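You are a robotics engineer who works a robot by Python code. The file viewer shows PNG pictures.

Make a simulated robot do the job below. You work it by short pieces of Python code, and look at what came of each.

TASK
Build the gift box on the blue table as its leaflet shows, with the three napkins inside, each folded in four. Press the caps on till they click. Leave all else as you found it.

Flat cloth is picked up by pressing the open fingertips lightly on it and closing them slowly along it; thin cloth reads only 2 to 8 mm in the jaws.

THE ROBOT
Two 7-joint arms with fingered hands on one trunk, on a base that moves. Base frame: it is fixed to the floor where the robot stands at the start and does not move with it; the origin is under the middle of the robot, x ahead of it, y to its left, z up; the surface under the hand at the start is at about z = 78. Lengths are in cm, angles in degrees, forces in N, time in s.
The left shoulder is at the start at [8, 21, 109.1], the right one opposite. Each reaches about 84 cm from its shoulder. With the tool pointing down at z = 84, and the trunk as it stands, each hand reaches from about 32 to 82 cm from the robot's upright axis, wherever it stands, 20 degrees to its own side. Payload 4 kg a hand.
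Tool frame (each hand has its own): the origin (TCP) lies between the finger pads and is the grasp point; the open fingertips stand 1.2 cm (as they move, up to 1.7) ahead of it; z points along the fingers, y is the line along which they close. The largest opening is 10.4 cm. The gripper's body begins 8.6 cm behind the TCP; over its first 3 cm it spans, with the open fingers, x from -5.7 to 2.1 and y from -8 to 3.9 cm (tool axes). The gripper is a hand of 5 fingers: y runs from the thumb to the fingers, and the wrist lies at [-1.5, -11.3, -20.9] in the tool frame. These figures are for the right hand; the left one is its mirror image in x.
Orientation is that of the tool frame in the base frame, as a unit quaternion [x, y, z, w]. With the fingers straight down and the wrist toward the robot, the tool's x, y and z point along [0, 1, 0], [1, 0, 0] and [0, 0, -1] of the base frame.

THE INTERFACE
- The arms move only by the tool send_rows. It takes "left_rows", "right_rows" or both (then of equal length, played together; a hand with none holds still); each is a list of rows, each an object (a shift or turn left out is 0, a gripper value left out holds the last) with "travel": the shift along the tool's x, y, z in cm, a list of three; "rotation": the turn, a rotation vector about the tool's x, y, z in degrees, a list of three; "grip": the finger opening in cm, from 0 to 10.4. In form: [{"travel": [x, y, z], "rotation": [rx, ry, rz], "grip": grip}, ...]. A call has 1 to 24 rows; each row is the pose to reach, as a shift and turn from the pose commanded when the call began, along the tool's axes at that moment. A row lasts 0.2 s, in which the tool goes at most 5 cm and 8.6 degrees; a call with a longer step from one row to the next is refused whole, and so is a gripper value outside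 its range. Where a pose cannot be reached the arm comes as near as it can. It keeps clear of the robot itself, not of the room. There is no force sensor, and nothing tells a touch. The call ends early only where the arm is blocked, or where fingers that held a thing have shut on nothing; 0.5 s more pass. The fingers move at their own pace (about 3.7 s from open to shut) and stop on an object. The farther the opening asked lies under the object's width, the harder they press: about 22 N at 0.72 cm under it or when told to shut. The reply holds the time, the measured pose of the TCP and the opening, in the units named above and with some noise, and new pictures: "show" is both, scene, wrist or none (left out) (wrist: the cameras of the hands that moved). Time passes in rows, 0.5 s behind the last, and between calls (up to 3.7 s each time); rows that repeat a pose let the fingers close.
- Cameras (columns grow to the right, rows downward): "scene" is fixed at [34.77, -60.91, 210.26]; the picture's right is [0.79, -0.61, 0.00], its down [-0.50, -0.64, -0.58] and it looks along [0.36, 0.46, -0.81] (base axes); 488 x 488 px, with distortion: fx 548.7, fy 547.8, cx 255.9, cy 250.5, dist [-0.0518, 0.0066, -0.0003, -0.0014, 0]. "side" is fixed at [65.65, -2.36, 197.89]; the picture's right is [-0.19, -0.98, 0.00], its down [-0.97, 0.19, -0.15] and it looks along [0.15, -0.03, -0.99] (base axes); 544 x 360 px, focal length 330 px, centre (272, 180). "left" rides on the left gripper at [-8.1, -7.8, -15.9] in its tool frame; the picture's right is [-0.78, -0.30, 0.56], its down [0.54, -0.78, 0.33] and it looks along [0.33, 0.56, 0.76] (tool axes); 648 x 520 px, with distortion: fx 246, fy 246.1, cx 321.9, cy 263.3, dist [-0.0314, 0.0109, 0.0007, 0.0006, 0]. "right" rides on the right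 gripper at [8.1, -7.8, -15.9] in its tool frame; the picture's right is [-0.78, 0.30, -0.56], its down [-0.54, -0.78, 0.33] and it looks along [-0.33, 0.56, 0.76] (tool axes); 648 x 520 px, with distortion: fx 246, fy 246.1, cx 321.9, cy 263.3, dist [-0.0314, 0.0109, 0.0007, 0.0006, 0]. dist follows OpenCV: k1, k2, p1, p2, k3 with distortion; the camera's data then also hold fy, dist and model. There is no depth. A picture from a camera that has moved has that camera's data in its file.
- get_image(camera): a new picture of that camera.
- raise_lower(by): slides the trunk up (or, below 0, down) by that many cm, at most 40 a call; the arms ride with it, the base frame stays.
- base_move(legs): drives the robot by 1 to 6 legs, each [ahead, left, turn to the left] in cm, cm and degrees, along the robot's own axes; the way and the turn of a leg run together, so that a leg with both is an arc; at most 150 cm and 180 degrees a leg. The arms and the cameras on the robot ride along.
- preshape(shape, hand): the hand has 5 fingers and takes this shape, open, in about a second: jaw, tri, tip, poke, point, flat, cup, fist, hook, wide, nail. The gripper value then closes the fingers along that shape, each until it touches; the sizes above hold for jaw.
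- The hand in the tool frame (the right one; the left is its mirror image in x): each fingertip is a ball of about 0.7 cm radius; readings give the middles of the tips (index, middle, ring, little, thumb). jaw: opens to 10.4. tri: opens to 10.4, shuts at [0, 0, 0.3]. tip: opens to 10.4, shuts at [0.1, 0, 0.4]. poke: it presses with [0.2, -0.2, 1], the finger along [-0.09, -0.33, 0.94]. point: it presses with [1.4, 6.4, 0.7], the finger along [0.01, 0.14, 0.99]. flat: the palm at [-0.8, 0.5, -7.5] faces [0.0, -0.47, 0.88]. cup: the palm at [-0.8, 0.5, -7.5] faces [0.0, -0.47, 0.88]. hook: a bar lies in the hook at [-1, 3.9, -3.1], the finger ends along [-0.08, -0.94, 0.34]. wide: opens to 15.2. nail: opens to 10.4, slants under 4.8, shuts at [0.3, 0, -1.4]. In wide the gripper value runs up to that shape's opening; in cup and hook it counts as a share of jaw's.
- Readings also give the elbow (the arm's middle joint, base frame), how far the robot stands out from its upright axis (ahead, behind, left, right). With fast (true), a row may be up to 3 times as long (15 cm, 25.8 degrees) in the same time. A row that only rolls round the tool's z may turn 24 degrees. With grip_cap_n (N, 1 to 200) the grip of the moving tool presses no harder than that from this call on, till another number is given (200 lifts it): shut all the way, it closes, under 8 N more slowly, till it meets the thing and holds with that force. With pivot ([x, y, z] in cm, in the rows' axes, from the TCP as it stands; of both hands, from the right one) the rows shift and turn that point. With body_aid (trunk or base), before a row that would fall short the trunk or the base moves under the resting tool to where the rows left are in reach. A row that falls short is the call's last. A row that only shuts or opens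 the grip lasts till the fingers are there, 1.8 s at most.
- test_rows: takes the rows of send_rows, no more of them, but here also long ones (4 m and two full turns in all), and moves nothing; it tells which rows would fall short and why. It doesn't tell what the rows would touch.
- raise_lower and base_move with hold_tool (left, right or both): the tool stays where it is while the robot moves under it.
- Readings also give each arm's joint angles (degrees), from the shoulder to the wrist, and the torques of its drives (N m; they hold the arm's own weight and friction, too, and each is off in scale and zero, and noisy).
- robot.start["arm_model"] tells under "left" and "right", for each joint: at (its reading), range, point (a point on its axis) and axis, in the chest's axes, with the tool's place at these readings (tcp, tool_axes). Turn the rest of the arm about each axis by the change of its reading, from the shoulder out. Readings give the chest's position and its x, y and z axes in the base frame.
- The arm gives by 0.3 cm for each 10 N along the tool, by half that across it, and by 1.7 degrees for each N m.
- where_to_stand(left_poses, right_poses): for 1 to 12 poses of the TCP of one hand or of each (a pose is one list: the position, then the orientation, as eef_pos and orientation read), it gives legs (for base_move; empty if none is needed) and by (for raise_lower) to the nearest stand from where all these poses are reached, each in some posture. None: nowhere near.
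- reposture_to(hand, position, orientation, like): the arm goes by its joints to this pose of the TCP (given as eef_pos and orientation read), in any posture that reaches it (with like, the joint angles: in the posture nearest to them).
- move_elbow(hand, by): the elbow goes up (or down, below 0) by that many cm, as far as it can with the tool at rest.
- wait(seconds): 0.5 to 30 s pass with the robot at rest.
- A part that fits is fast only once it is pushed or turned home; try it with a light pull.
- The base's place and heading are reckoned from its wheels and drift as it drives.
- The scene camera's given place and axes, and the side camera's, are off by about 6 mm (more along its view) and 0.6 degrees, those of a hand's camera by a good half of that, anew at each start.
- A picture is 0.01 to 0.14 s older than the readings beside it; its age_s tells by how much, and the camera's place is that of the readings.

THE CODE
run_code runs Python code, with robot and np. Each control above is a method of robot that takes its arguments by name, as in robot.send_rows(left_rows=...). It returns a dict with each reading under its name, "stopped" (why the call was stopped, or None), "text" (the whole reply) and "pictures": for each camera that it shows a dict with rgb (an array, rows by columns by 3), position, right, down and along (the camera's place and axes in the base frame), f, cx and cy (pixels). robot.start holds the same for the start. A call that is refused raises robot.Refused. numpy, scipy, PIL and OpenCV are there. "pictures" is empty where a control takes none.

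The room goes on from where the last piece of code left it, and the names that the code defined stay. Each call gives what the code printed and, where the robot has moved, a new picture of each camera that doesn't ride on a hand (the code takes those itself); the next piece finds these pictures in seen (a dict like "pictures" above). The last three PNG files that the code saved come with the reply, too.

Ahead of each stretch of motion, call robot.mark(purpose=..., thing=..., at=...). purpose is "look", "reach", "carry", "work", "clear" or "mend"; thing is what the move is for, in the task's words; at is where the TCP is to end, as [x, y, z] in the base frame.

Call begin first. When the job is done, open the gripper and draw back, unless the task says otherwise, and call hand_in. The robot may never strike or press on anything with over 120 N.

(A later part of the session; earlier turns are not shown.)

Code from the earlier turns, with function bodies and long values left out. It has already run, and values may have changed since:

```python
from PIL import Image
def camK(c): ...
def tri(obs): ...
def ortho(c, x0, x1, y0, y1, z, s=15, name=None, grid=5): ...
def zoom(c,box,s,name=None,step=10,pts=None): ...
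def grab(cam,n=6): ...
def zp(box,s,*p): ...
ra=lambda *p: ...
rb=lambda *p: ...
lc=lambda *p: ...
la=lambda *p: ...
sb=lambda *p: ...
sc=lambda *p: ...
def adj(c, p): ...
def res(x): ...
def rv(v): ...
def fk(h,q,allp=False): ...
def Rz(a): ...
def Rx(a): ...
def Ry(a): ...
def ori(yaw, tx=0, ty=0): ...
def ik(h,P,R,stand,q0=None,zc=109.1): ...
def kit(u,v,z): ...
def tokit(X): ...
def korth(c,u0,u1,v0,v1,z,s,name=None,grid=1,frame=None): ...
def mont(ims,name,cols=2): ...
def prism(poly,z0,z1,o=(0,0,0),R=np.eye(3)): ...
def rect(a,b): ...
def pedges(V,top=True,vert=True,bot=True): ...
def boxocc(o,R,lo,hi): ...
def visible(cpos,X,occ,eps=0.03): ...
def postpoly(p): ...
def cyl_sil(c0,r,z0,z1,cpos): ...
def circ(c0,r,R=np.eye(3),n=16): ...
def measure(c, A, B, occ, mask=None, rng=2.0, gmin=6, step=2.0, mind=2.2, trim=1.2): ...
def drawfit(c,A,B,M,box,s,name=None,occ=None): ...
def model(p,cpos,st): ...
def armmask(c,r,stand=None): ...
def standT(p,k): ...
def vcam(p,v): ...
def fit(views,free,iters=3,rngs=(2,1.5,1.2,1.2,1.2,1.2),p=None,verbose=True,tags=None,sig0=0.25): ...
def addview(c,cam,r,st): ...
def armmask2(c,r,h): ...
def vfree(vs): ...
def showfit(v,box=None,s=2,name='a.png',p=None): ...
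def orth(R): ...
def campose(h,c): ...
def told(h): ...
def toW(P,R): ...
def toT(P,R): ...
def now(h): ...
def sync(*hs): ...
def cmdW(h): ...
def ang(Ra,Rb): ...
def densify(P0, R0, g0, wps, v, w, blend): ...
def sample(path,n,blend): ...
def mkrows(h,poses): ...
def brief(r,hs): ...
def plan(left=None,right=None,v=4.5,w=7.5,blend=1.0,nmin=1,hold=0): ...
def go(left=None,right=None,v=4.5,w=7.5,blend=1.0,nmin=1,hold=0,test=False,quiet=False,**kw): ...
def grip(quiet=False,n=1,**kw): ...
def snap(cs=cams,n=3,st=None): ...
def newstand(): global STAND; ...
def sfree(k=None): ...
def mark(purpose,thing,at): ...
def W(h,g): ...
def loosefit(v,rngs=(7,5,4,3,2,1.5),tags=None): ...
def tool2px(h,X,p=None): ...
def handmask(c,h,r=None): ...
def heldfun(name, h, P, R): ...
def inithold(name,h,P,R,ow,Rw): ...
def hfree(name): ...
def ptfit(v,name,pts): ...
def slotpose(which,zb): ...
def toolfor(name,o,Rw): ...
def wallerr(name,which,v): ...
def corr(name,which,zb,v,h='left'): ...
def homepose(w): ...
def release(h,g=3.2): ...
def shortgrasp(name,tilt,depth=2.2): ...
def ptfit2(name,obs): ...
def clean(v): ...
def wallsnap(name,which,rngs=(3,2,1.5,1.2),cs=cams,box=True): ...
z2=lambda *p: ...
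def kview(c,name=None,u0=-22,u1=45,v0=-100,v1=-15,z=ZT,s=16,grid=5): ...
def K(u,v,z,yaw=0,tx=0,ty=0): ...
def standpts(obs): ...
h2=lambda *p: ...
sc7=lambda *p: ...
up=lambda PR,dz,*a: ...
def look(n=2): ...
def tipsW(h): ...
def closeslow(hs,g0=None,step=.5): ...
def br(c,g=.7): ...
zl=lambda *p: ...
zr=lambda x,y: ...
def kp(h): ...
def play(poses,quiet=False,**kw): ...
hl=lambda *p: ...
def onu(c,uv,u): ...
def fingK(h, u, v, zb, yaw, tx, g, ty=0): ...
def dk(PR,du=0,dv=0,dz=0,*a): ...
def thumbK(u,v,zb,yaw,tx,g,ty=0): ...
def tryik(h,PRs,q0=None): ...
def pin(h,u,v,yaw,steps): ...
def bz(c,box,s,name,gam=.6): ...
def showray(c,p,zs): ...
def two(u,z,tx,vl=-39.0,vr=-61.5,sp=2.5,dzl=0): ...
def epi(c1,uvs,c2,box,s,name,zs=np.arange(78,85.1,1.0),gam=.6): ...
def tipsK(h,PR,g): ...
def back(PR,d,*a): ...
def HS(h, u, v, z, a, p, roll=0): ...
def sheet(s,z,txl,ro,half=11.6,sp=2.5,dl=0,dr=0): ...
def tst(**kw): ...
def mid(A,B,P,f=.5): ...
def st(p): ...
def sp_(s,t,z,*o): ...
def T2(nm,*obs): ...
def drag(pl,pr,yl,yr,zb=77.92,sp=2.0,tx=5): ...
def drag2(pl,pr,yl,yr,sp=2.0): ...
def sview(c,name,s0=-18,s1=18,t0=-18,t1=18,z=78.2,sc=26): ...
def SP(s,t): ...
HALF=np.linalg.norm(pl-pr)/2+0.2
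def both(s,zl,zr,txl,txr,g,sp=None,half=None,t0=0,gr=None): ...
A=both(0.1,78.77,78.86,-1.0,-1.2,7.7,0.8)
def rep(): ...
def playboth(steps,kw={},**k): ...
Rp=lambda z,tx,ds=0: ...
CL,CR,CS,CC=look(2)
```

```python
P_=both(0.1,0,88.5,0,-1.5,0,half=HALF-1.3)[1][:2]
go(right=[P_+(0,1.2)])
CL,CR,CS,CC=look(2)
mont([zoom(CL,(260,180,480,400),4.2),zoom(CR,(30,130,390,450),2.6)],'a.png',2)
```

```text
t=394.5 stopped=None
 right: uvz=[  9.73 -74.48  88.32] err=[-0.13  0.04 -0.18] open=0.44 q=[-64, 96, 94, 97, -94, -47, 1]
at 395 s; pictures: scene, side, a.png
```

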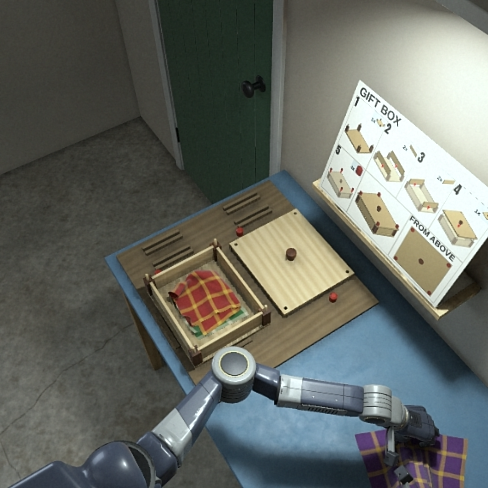

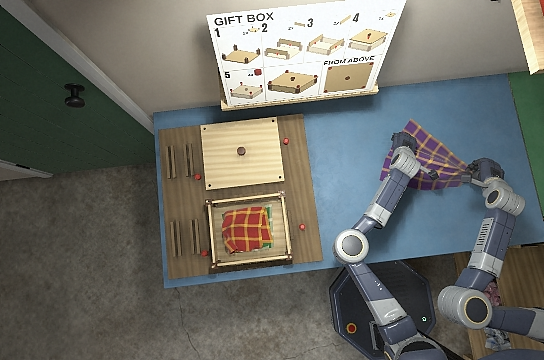

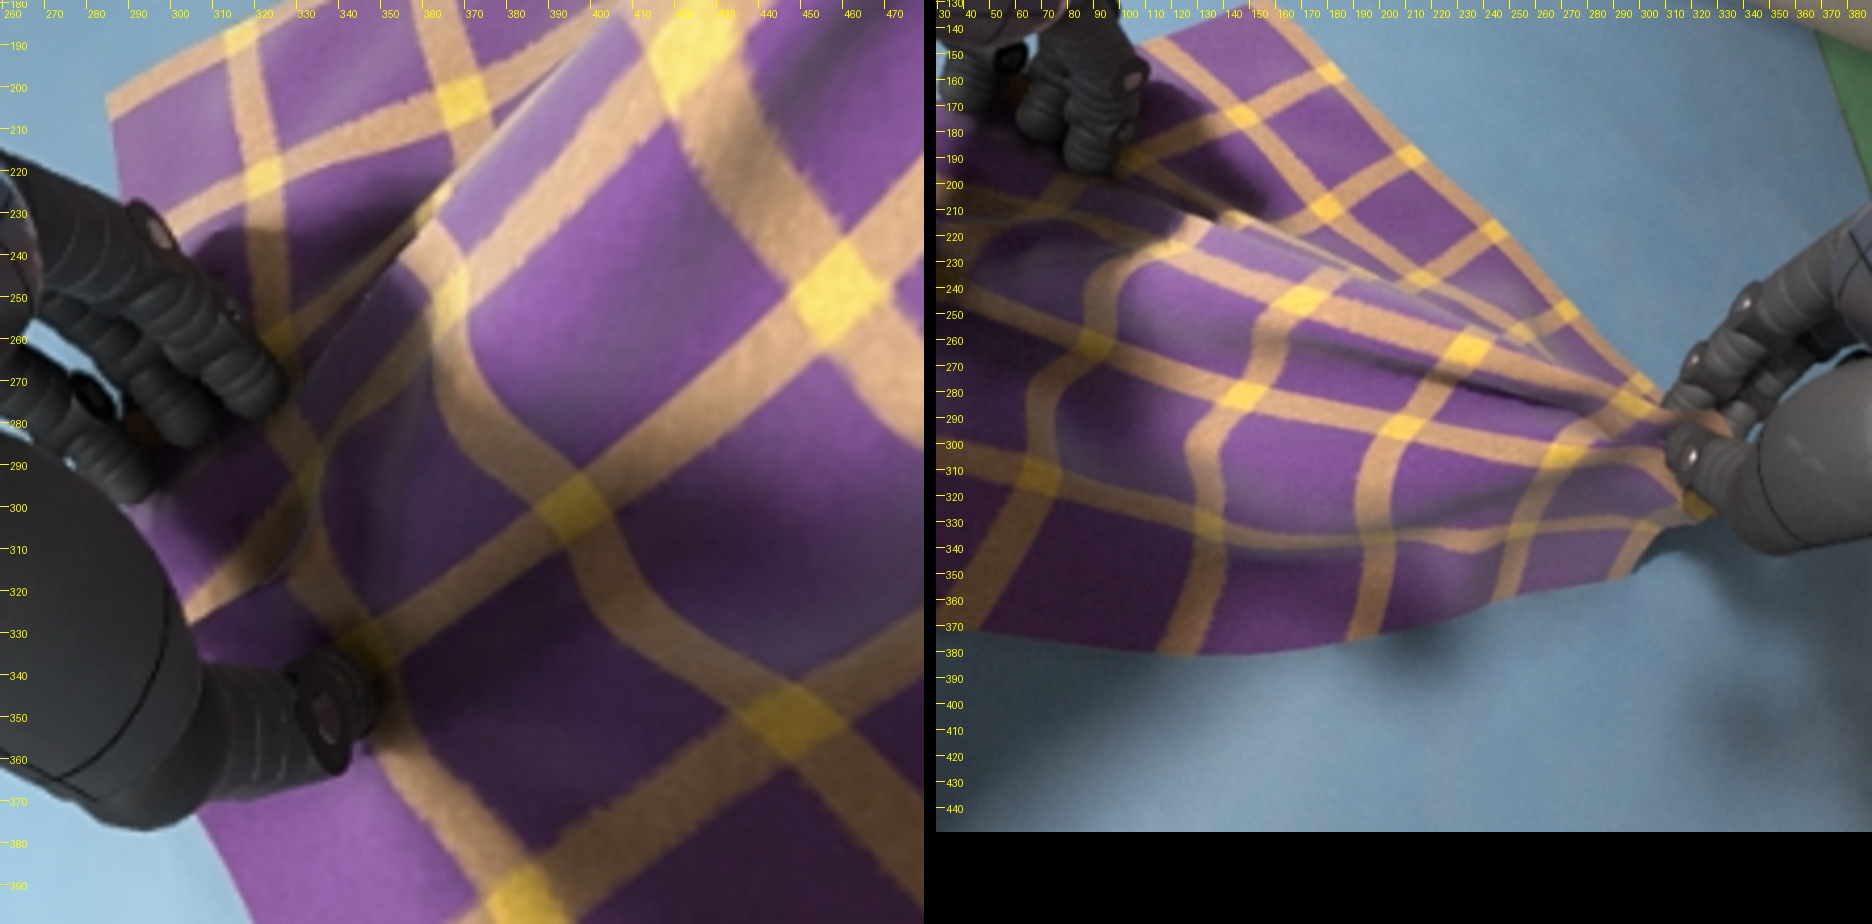

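```python
Lp_=lambda z,tx,ds=0,dt=0:both(0.1+ds,z,0,tx,0,0,t0=dt)[0][:2]
r=play({'left':[toT(*Lp_(78.74,-0.8))+(g,) for g in (6.0,6.5,7.0,7.5,7.9)]}); rep()
CL,CR,CS,CC=look(2)
mont([zoom(CL,(260,180,480,400),4.2),zoom(CR,(0,130,360,450),2.6)],'a.png',2)
```

```text
t=396.7 stopped=None
 left: uvz=[ 21.43 -57.05  78.96] err=[-0.08 -0.02  0.22] open=8.18 q=[15, 79, -89, 55, 76, -46, 9]
left [[-0.61, 4.74, 0.37], [1.13, 4.92, 0.48], [0.04, -5.11, 0.25]] [78.69 78.56 78.6 ]
right [[0.52, 1.0, 0.43], [-0.94, 0.74, 0.28], [-0.02, -0.08, 0.01]] [87.92 88.01 88.29]
at 397 s; pictures: scene, side, a.png
```

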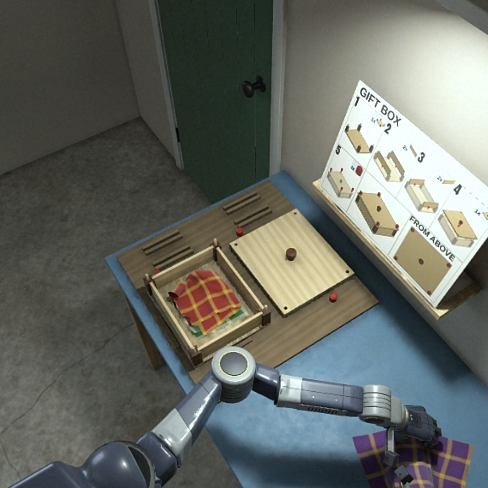

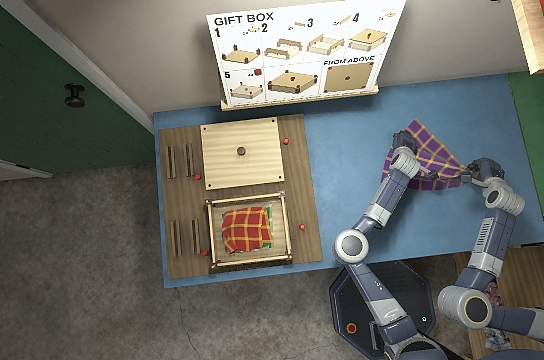

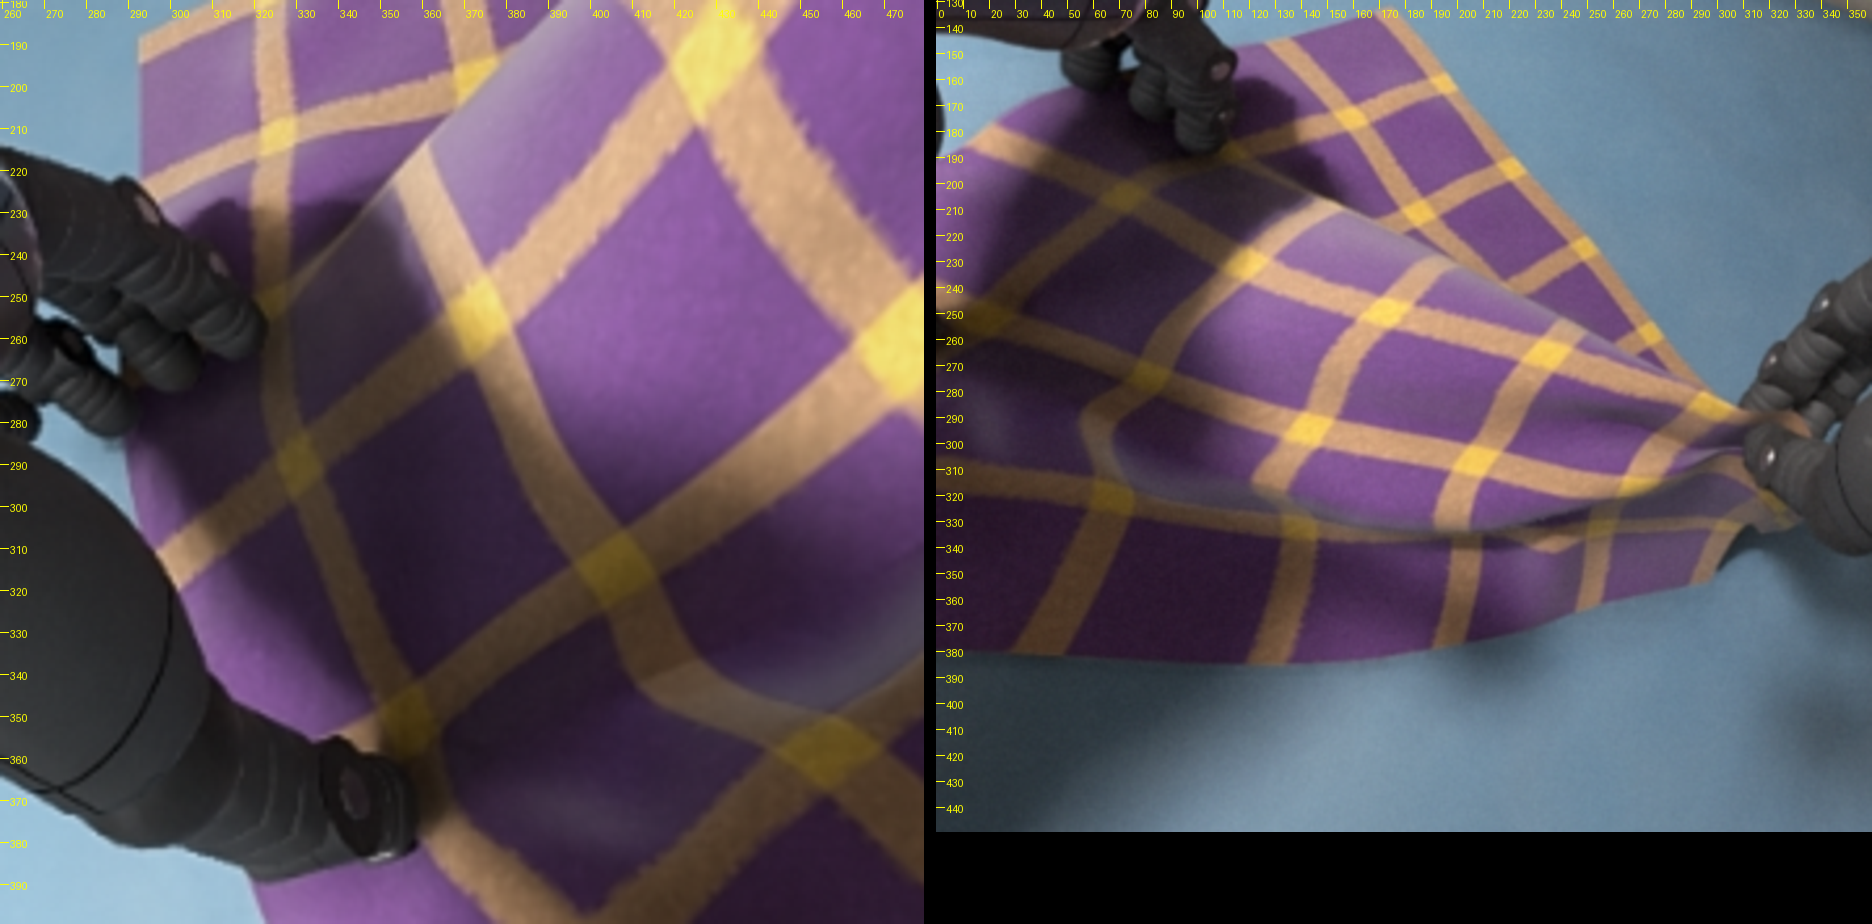

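```python
r=play({'left':[toT(*Lp_(78.76,-1.0))+(g,) for g in (7.5,7.1,6.7,6.3,5.9,5.5)]},grip_cap_n=6); rep()
CL,CR,CS,CC=look(2)
mont([zoom(CL,(260,180,480,400),4.2),zoom(CR,(0,130,360,450),2.6)],'a.png',2)
```

```text
t=399.2 stopped=None
 left: uvz=[ 21.43 -56.98  79.04] err=[-0.08  0.05  0.28] open=5.18 q=[15, 79, -89, 54, 77, -47, 8]
left [[-0.6, 3.08, 0.36], [1.1, 3.31, 0.4], [0.04, -3.67, 0.34]] [78.73 78.66 78.66]
right [[0.52, 1.0, 0.43], [-0.94, 0.74, 0.28], [-0.02, -0.08, 0.01]] [87.92 88.01 88.29]
at 399 s; pictures: scene, side, a.png
```

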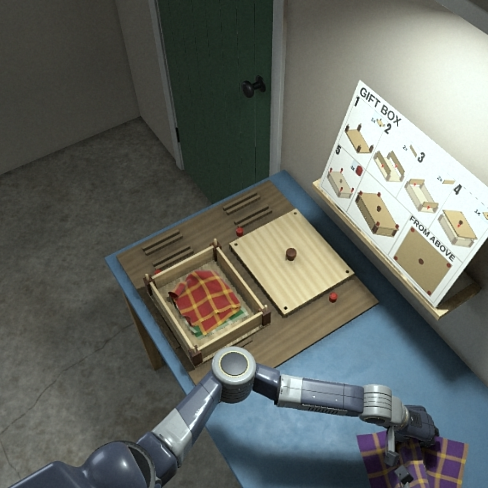

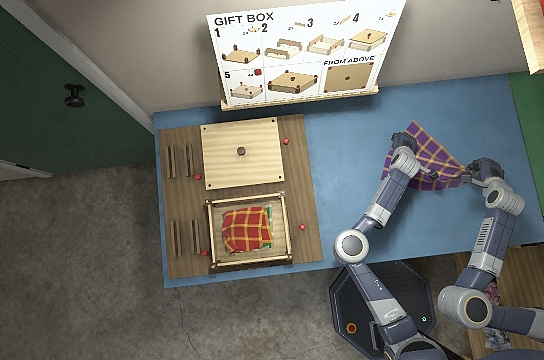

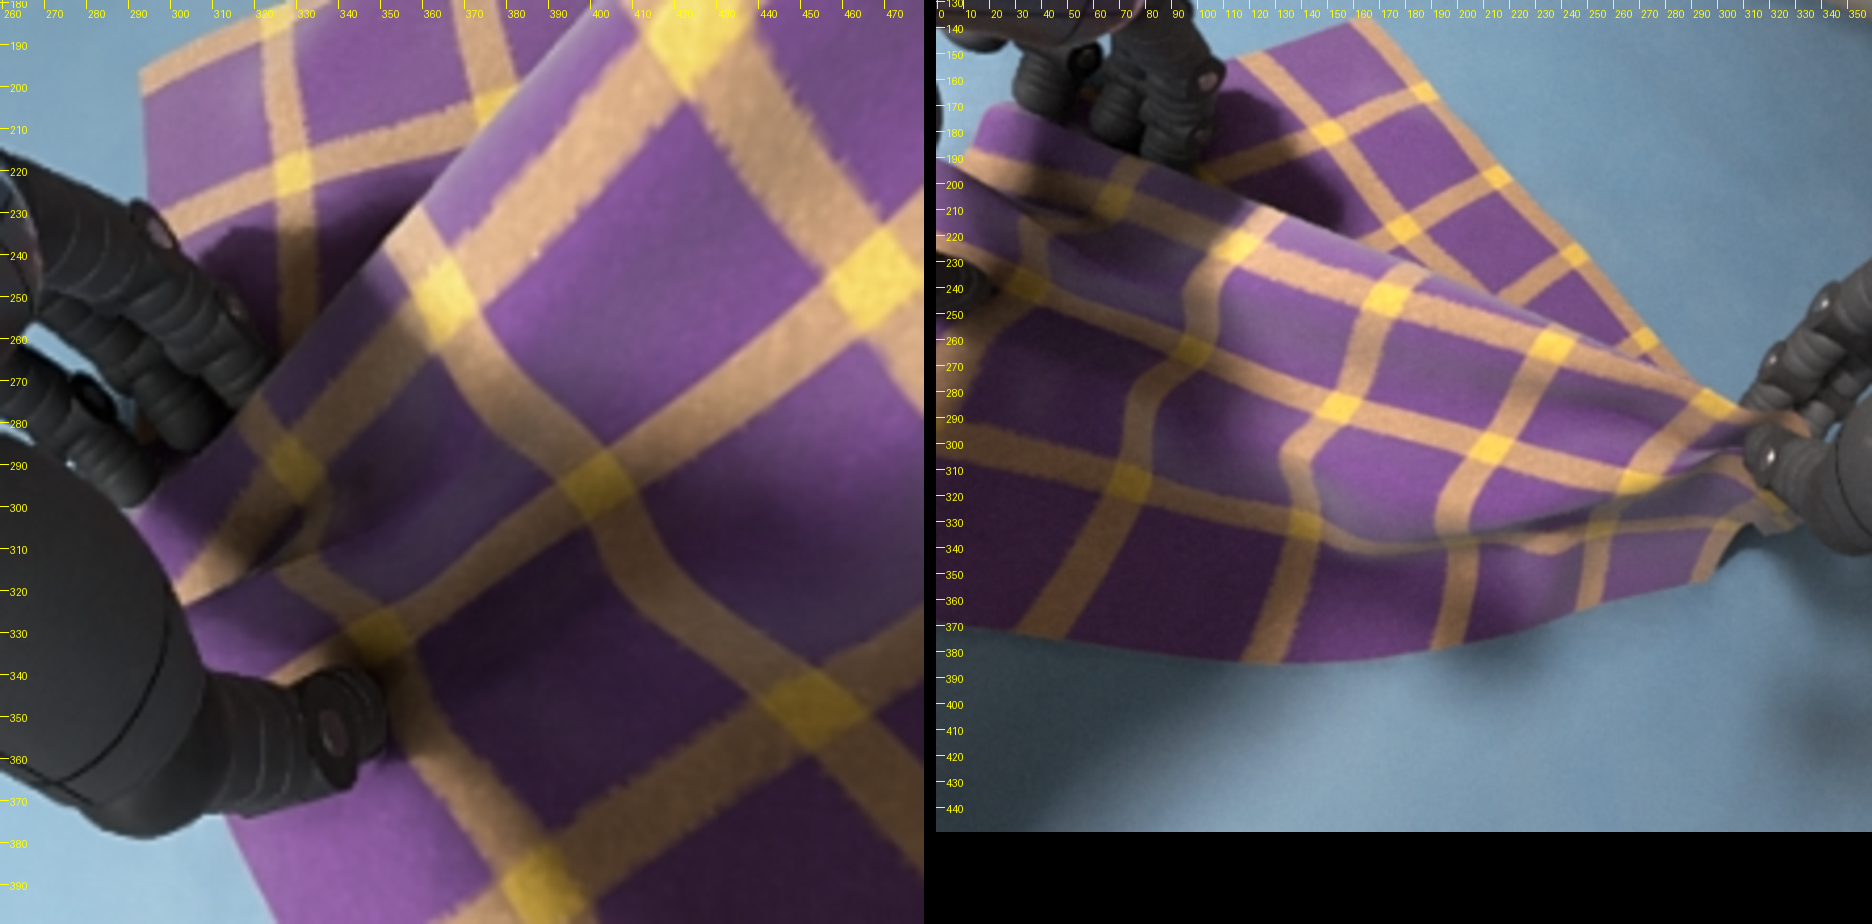

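```python
r=play({'left':[toT(*Lp_(78.76,-1.2,0.1))+(g,) for g in (4.8,4.4,4.0,3.6,3.2,2.8,2.4)]},grip_cap_n=6); rep()
CL,CR,CS,CC=look(2)
mont([zoom(CL,(260,180,480,400),4.2),zoom(CR,(0,130,360,450),2.6)],'a.png',2)
```

```text
t=401.8 stopped=None
 left: uvz=[ 21.58 -57.08  78.97] err=[-0.02  0.01  0.21] open=2.18 q=[15, 79, -89, 54, 76, -47, 8]
left [[-0.67, 1.34, 0.33], [1.12, 1.66, 0.28], [-0.11, -1.49, 0.23]] [78.68 78.7  78.72]
right [[0.52, 1.0, 0.43], [-0.94, 0.74, 0.28], [-0.02, -0.08, 0.01]] [87.93 88.02 88.3 ]
at 402 s; pictures: scene, side, a.png
```

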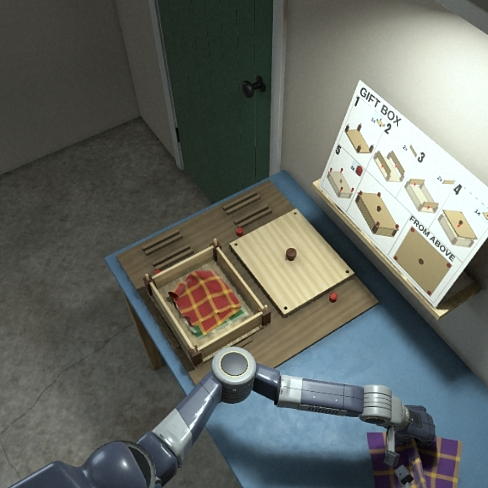

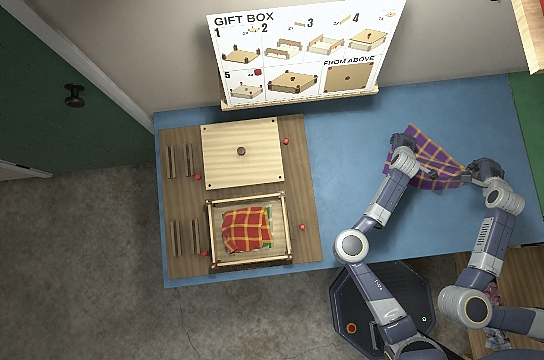

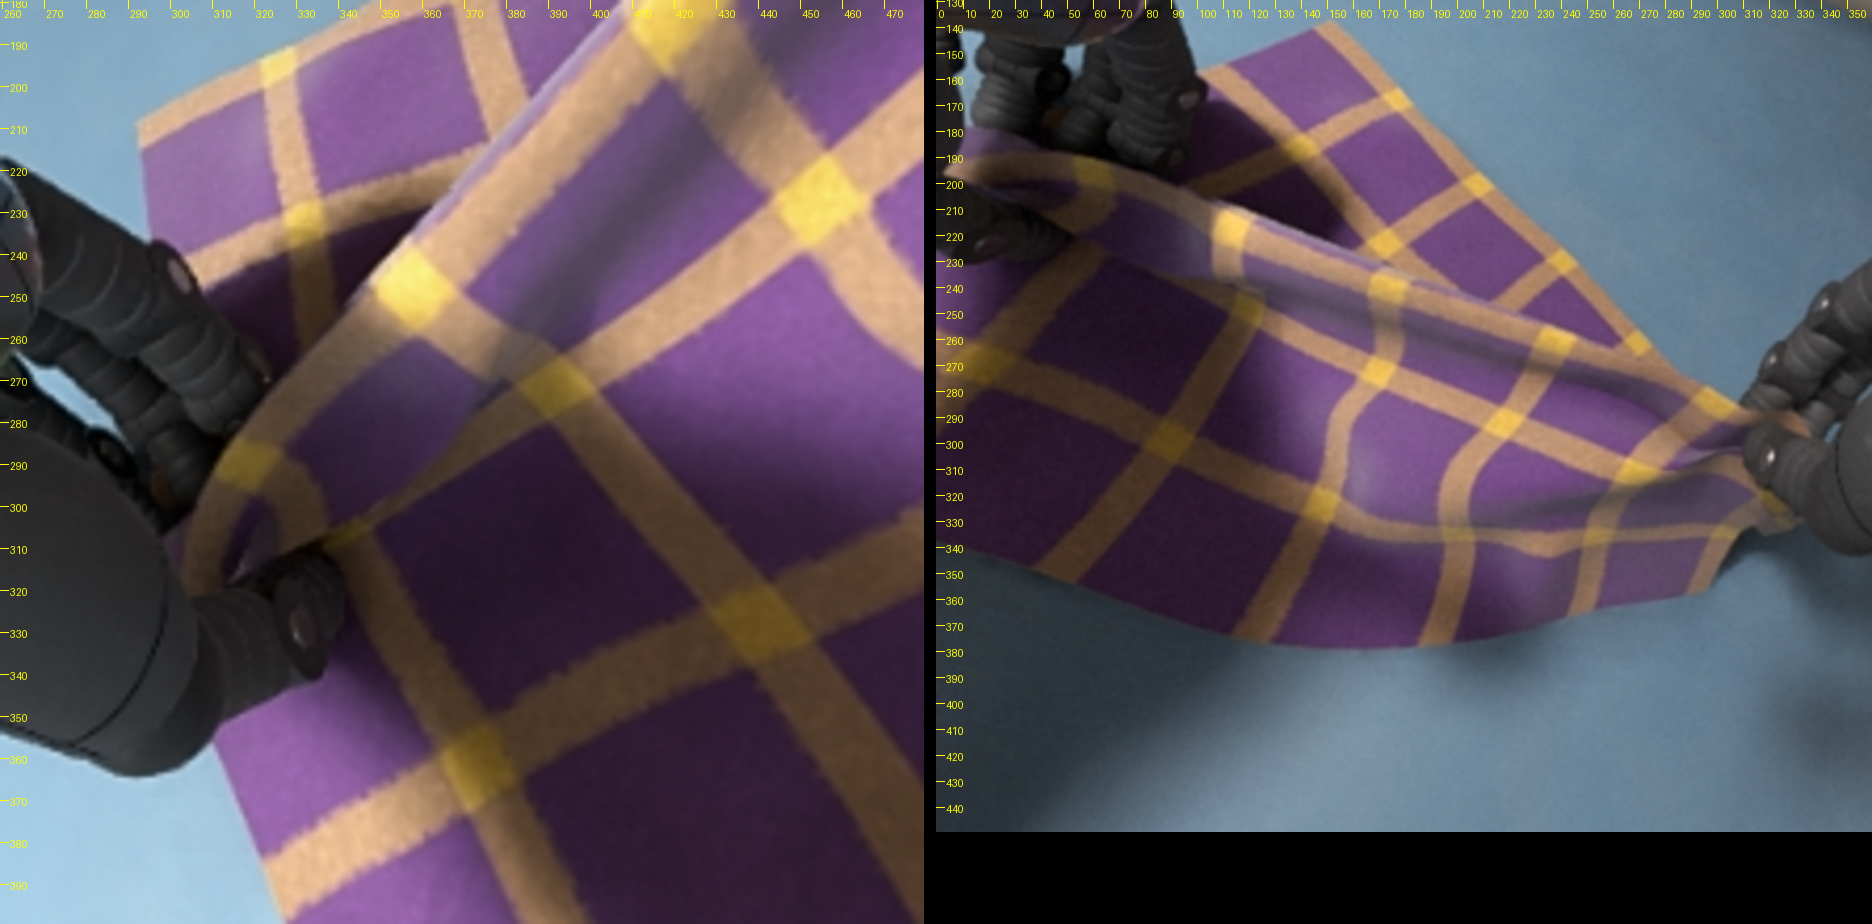

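```python
r=play({'left':[toT(*Lp_(z,-1.5,0.1,dt))+(g,) for z,dt,g in [(79.5,0,2.4),(79.9,-.4,2.2),(79.9,-.6,1.6),(79.9,-.6,.9),(79.9,-.6,0),(79.9,-.6,0)]]},grip_cap_n=25)
hf=HALF-0.3
A=both(0,89.5,89.5,-2,-2,0,2.0,half=hf,t0=0.5)
go(left=[A[0]],right=[A[1]]); rep()
CL,CR,CS,CC=look(2)
mont([Image.fromarray(CL['rgb']),Image.fromarray(CR['rgb'])],'a.png',2)
```

```text
t=403.9 stopped=None
 left: uvz=[ 21.19 -57.5   79.79] err=[-0.07  0.09 -0.11] open=0.67 q=[16, 80, -89, 57, 75, -47, 10]
t=406.1 stopped=None
 left: uvz=[ 21.5  -56.76  89.33] err=[-0.03  0.05 -0.17] open=0.0 q=[17, 89, -84, 59, 81, -56, 10]
 right: uvz=[  9.49 -74.82  89.34] err=[-0.01  0.05 -0.16] open=0.44 q=[-65, 94, 90, 98, -92, -51, 0]
left [[-0.9, 0.48, 0.37], [1.27, 1.09, 0.7], [0.44, 0.23, -0.16]] [88.99 88.65 89.5 ]
right [[0.52, 1.0, 0.43], [-0.94, 0.74, 0.28], [-0.02, -0.08, 0.01]] [88.96 89.05 89.32]
at 407 s; pictures: scene, side, a.png
```

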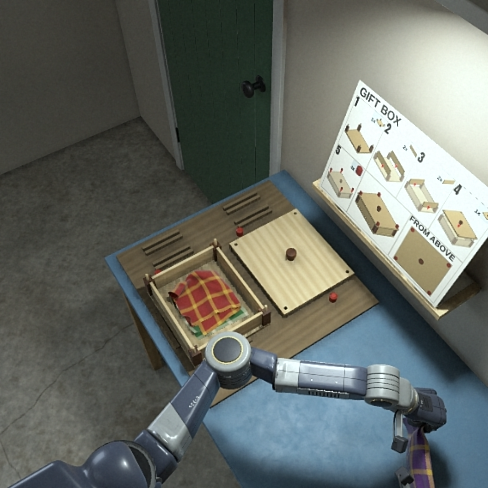

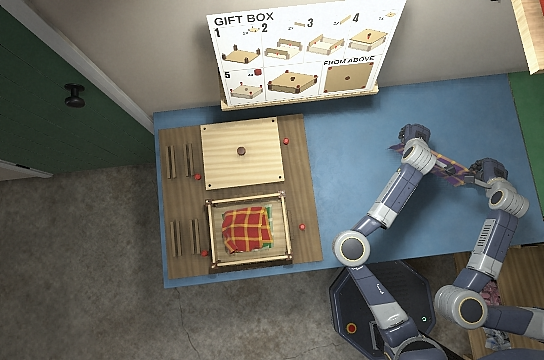

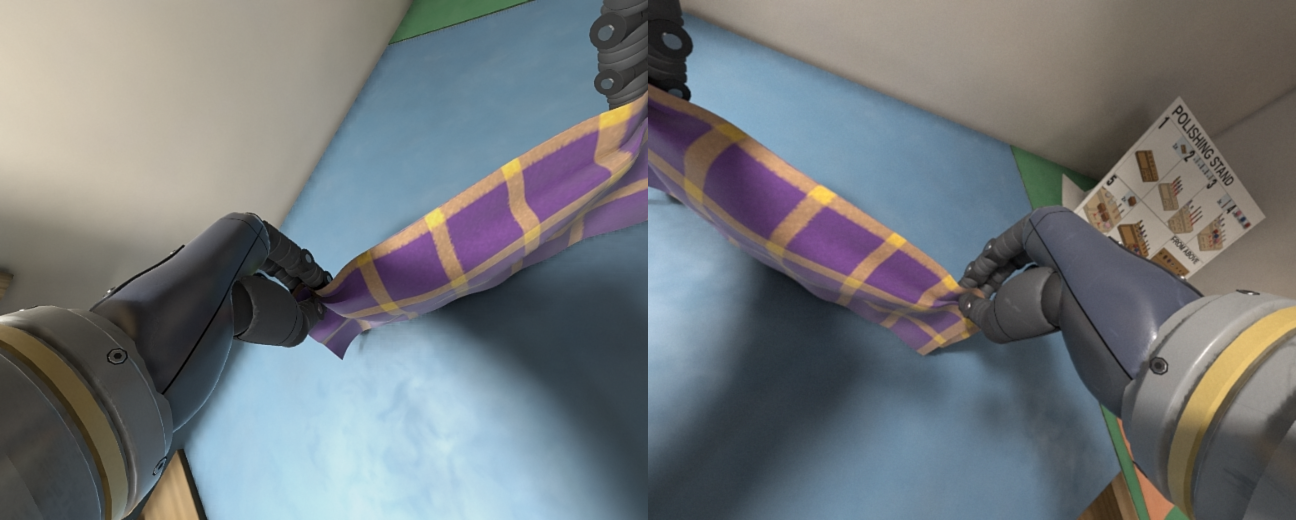

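```python
def two2(O,az,s,z,tx,sp,half=HALF-0.35):
    d=np.array([np.cos(np.radians(az)),np.sin(np.radians(az))]); e=np.array([-d[1],d[0]]); c=np.array(O)+d*s
    a=c+e*half; b=c-e*half
    return K(a[0],a[1],z,az,tx,-2)+(0,sp),K(b[0],b[1],z,az,tx,3)+(0,sp)
O2=(-0.5,-55.5); az2=-10
wp=[two2((12,-63.5),-28,0,96,-4,2.5),two2(O2,az2,-1,97.5,-6,2.5)]
go(left=[w[0] for w in wp],right=[w[1] for w in wp],hold=1)
CL,CR,CS,CC=look(2)
mont([Image.fromarray(CL['rgb']),Image.fromarray(CR['rgb'])],'a.png',2)
mont([zoom(CS,(340,160,500,270),5),zoom(CC,(240,370,400,488),5)],'b.png',2)
```

```text
t=410.8 stopped=None
 left: uvz=[  0.37 -44.66  97.36] err=[-0.02  0.03 -0.14] open=0.0 q=[56, 99, -72, 121, 72, -76, 60]
 right: uvz=[ -3.49 -65.94  97.4 ] err=[-0.13  0.02 -0.1 ] open=0.41 q=[-87, 77, 58, 122, -78, -84, -18]
at 411 s; pictures: scene, side, a.png, b.png
```

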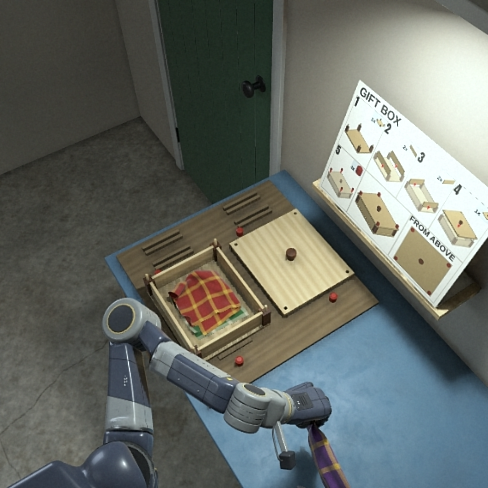

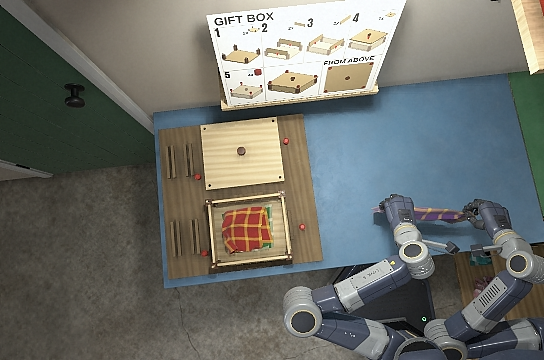

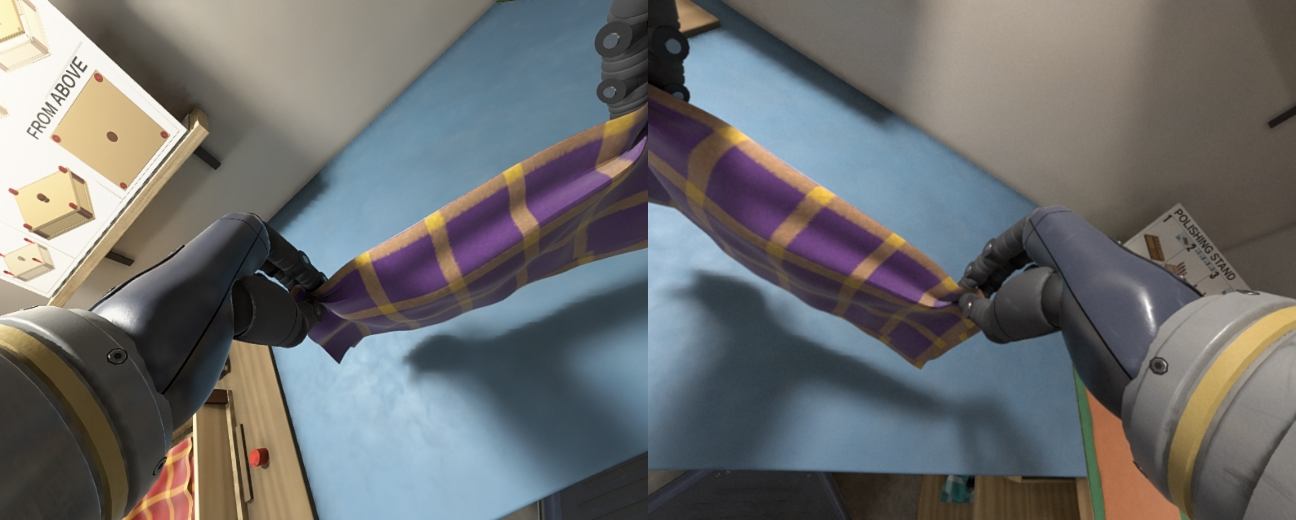

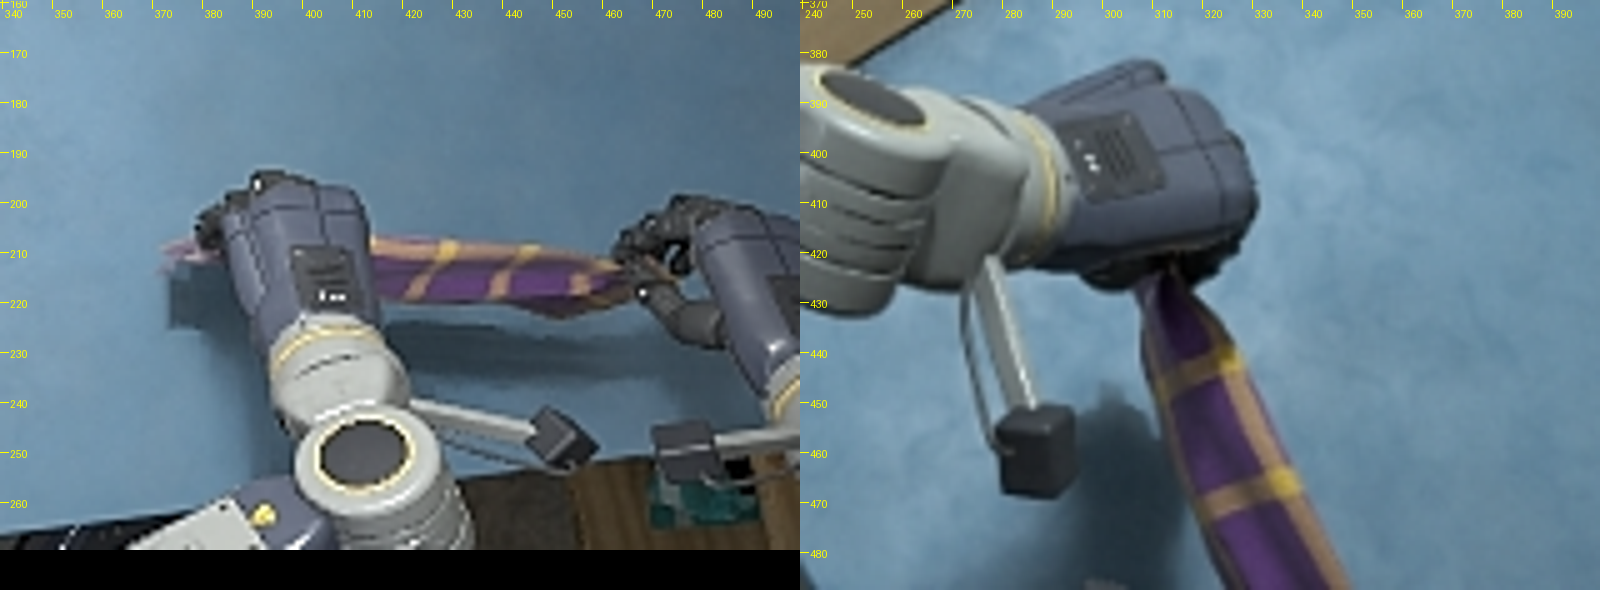

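```python
wp=[two2(O2,az2,s,z,tx,sp) for s,z,tx,sp in [(1.5,95.3,-5,2.2),(5.5,91.6,-3,2.2),(10.5,86.6,0,2.2),(15,82.3,5,2.0),(18.5,80.3,10,1.5)]]
go(left=[w[0] for w in wp],right=[w[1] for w in wp])
E=wp[-1]
mark('clear','purple napkin',E[0][0])
play({'left':[toT(*E[0][:2])+(g,) for g in (1.5,2.7,3.6)],'right':[toT(*E[1][:2])+(g,) for g in (1.5,2.7,3.6)]},quiet=True,grip_cap_n=200)
Lw=[up(E[0],4.5,3.8,2.0),K(14,-51,89,-60,0,0)+(4.5,3.5),K(12.5,-54,89,-98,-3,0)+(5.5,3.5)]
Rw=[up(E[1],4.5,3.8,2.0),K(10,-76,88,0,-5,3)+(3.8,3.5),K(4,-82,88,10,-10,0)+(3.8,3.5)]
tst(left=Lw,right=Rw)
go(left=Lw,right=Rw)
CL,CR,CS,CC=look(2)
mont([Image.fromarray(CL['rgb']),Image.fromarray(CR['rgb'])],'a.png',2)
mont([kview(CS,None,-5,30,-80,-35,s=20),kview(CL,None,-5,30,-80,-35,s=20)],'b.png',2)
```

```text
t=415.1 stopped=None
 left: uvz=[ 19.52 -48.05  80.18] err=[-0.08  0.02 -0.12] open=0.0 q=[23, 83, -89, 61, 71, -62, 32]
 right: uvz=[ 15.77 -69.3   80.23] err=[-0.08  0.05 -0.07] open=0.41 q=[-48, 72, 78, 73, -60, -70, -13]
['15 rows; every row is in reach']
t=421.5 stopped=None
 left: uvz=[ 12.5  -53.91  88.79] err=[ 0.    0.09 -0.21] open=5.44 q=[20, 82, -70, 51, 108, -85, -68]
 right: uvz=[  3.96 -82.01  87.87] err=[-0.04 -0.01 -0.13] open=3.77 q=[-45, 70, 82, 119, -30, -94, -72]
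at 421 s; pictures: scene, side, a.png, b.png
```

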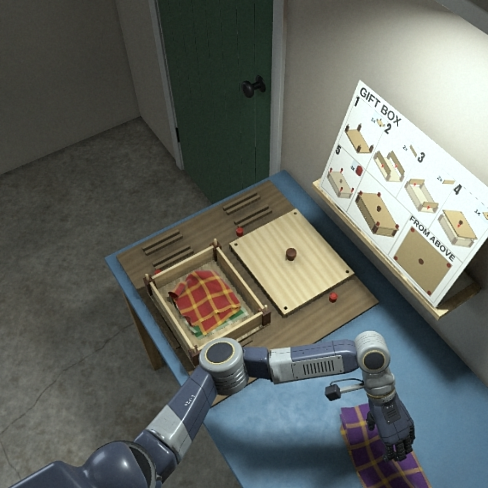

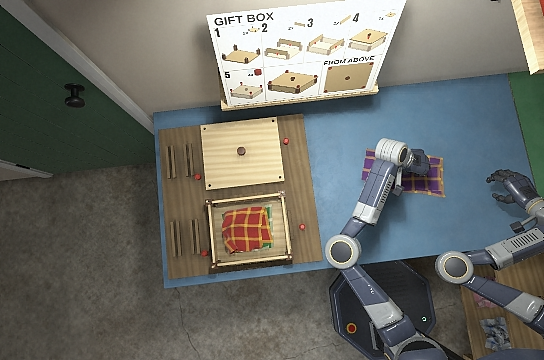

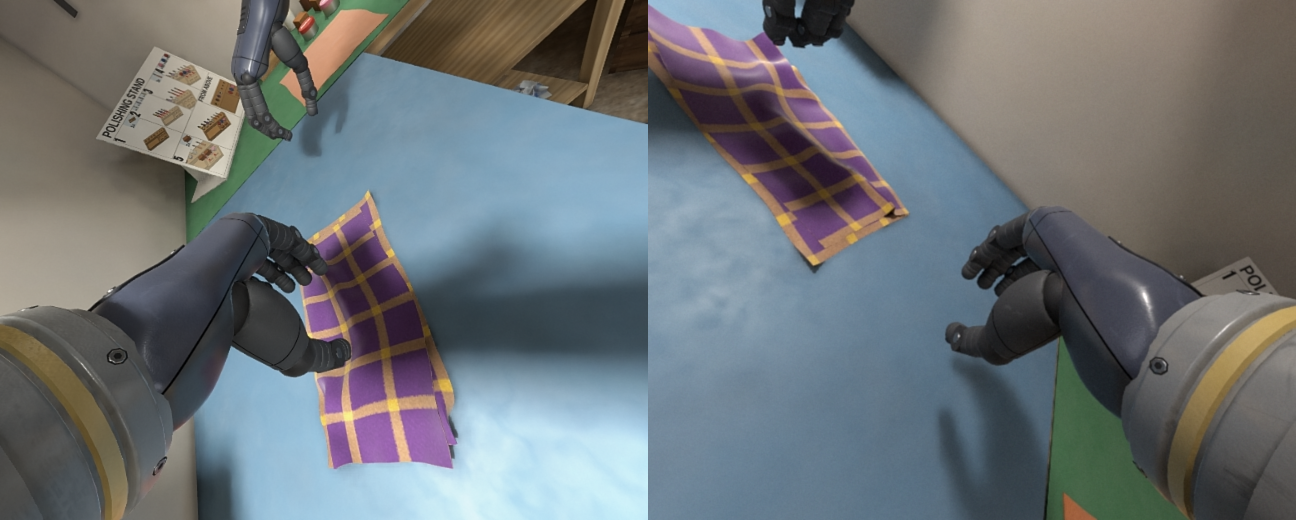

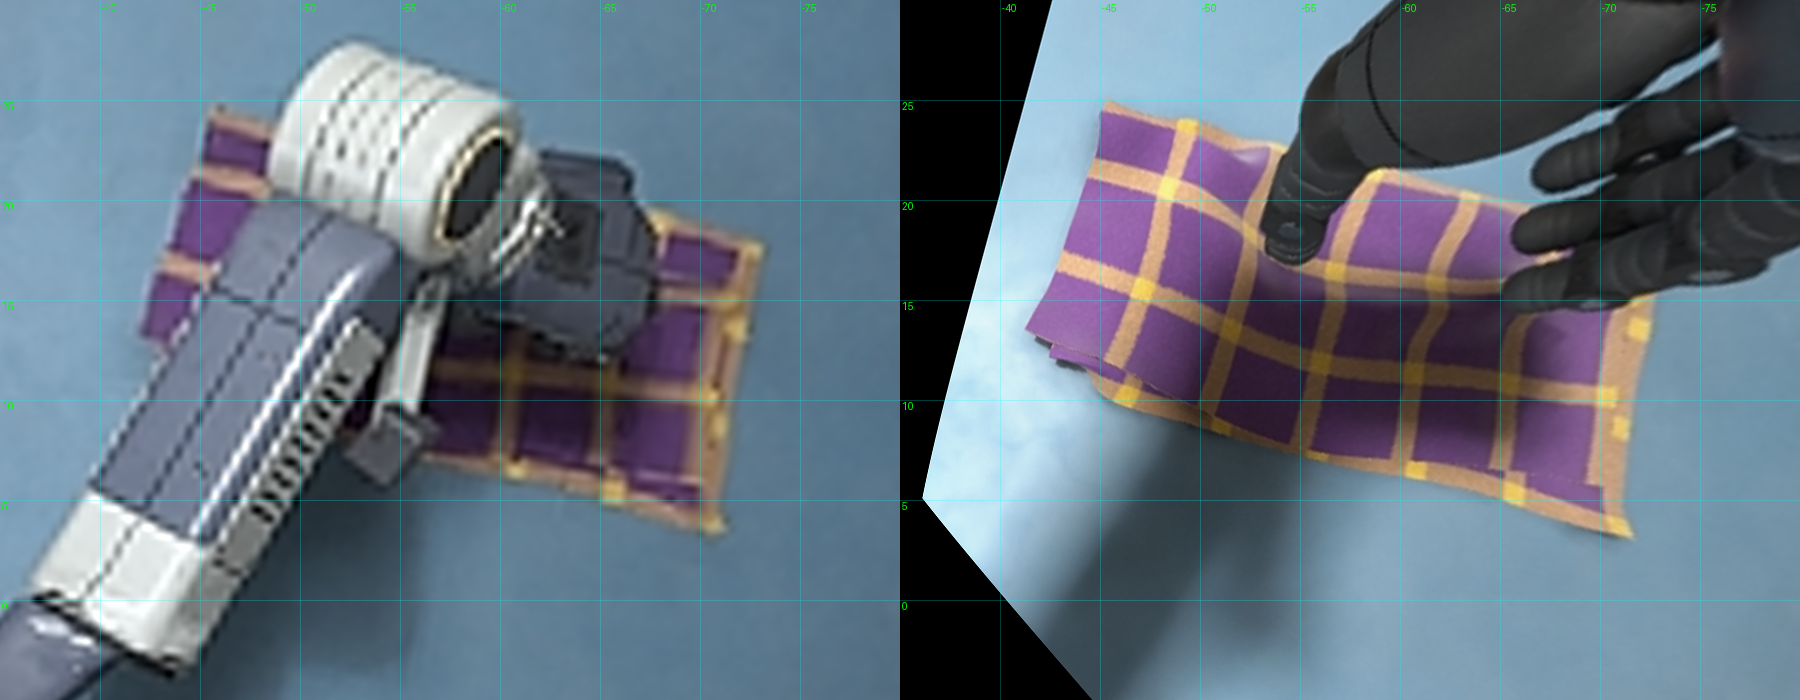

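```python
bz(CL,(290,280,480,490),5,'a.png',.7); bz(CR,(0,0,280,280),4,'b.png',.7)
T2('mid cross',(CL,(385,354)),(CR,(72,86)))
T2('mid cross2',(CL,(377,310)),(CR,(101,122)))
```

```text
mid cross [ 12.9 -51.   78.8] [0.49, 0.49]
mid cross2 [ 11.4 -55.5  78.8] [0.2, 0.2]
at 421 s; pictures: a.png, b.png
```

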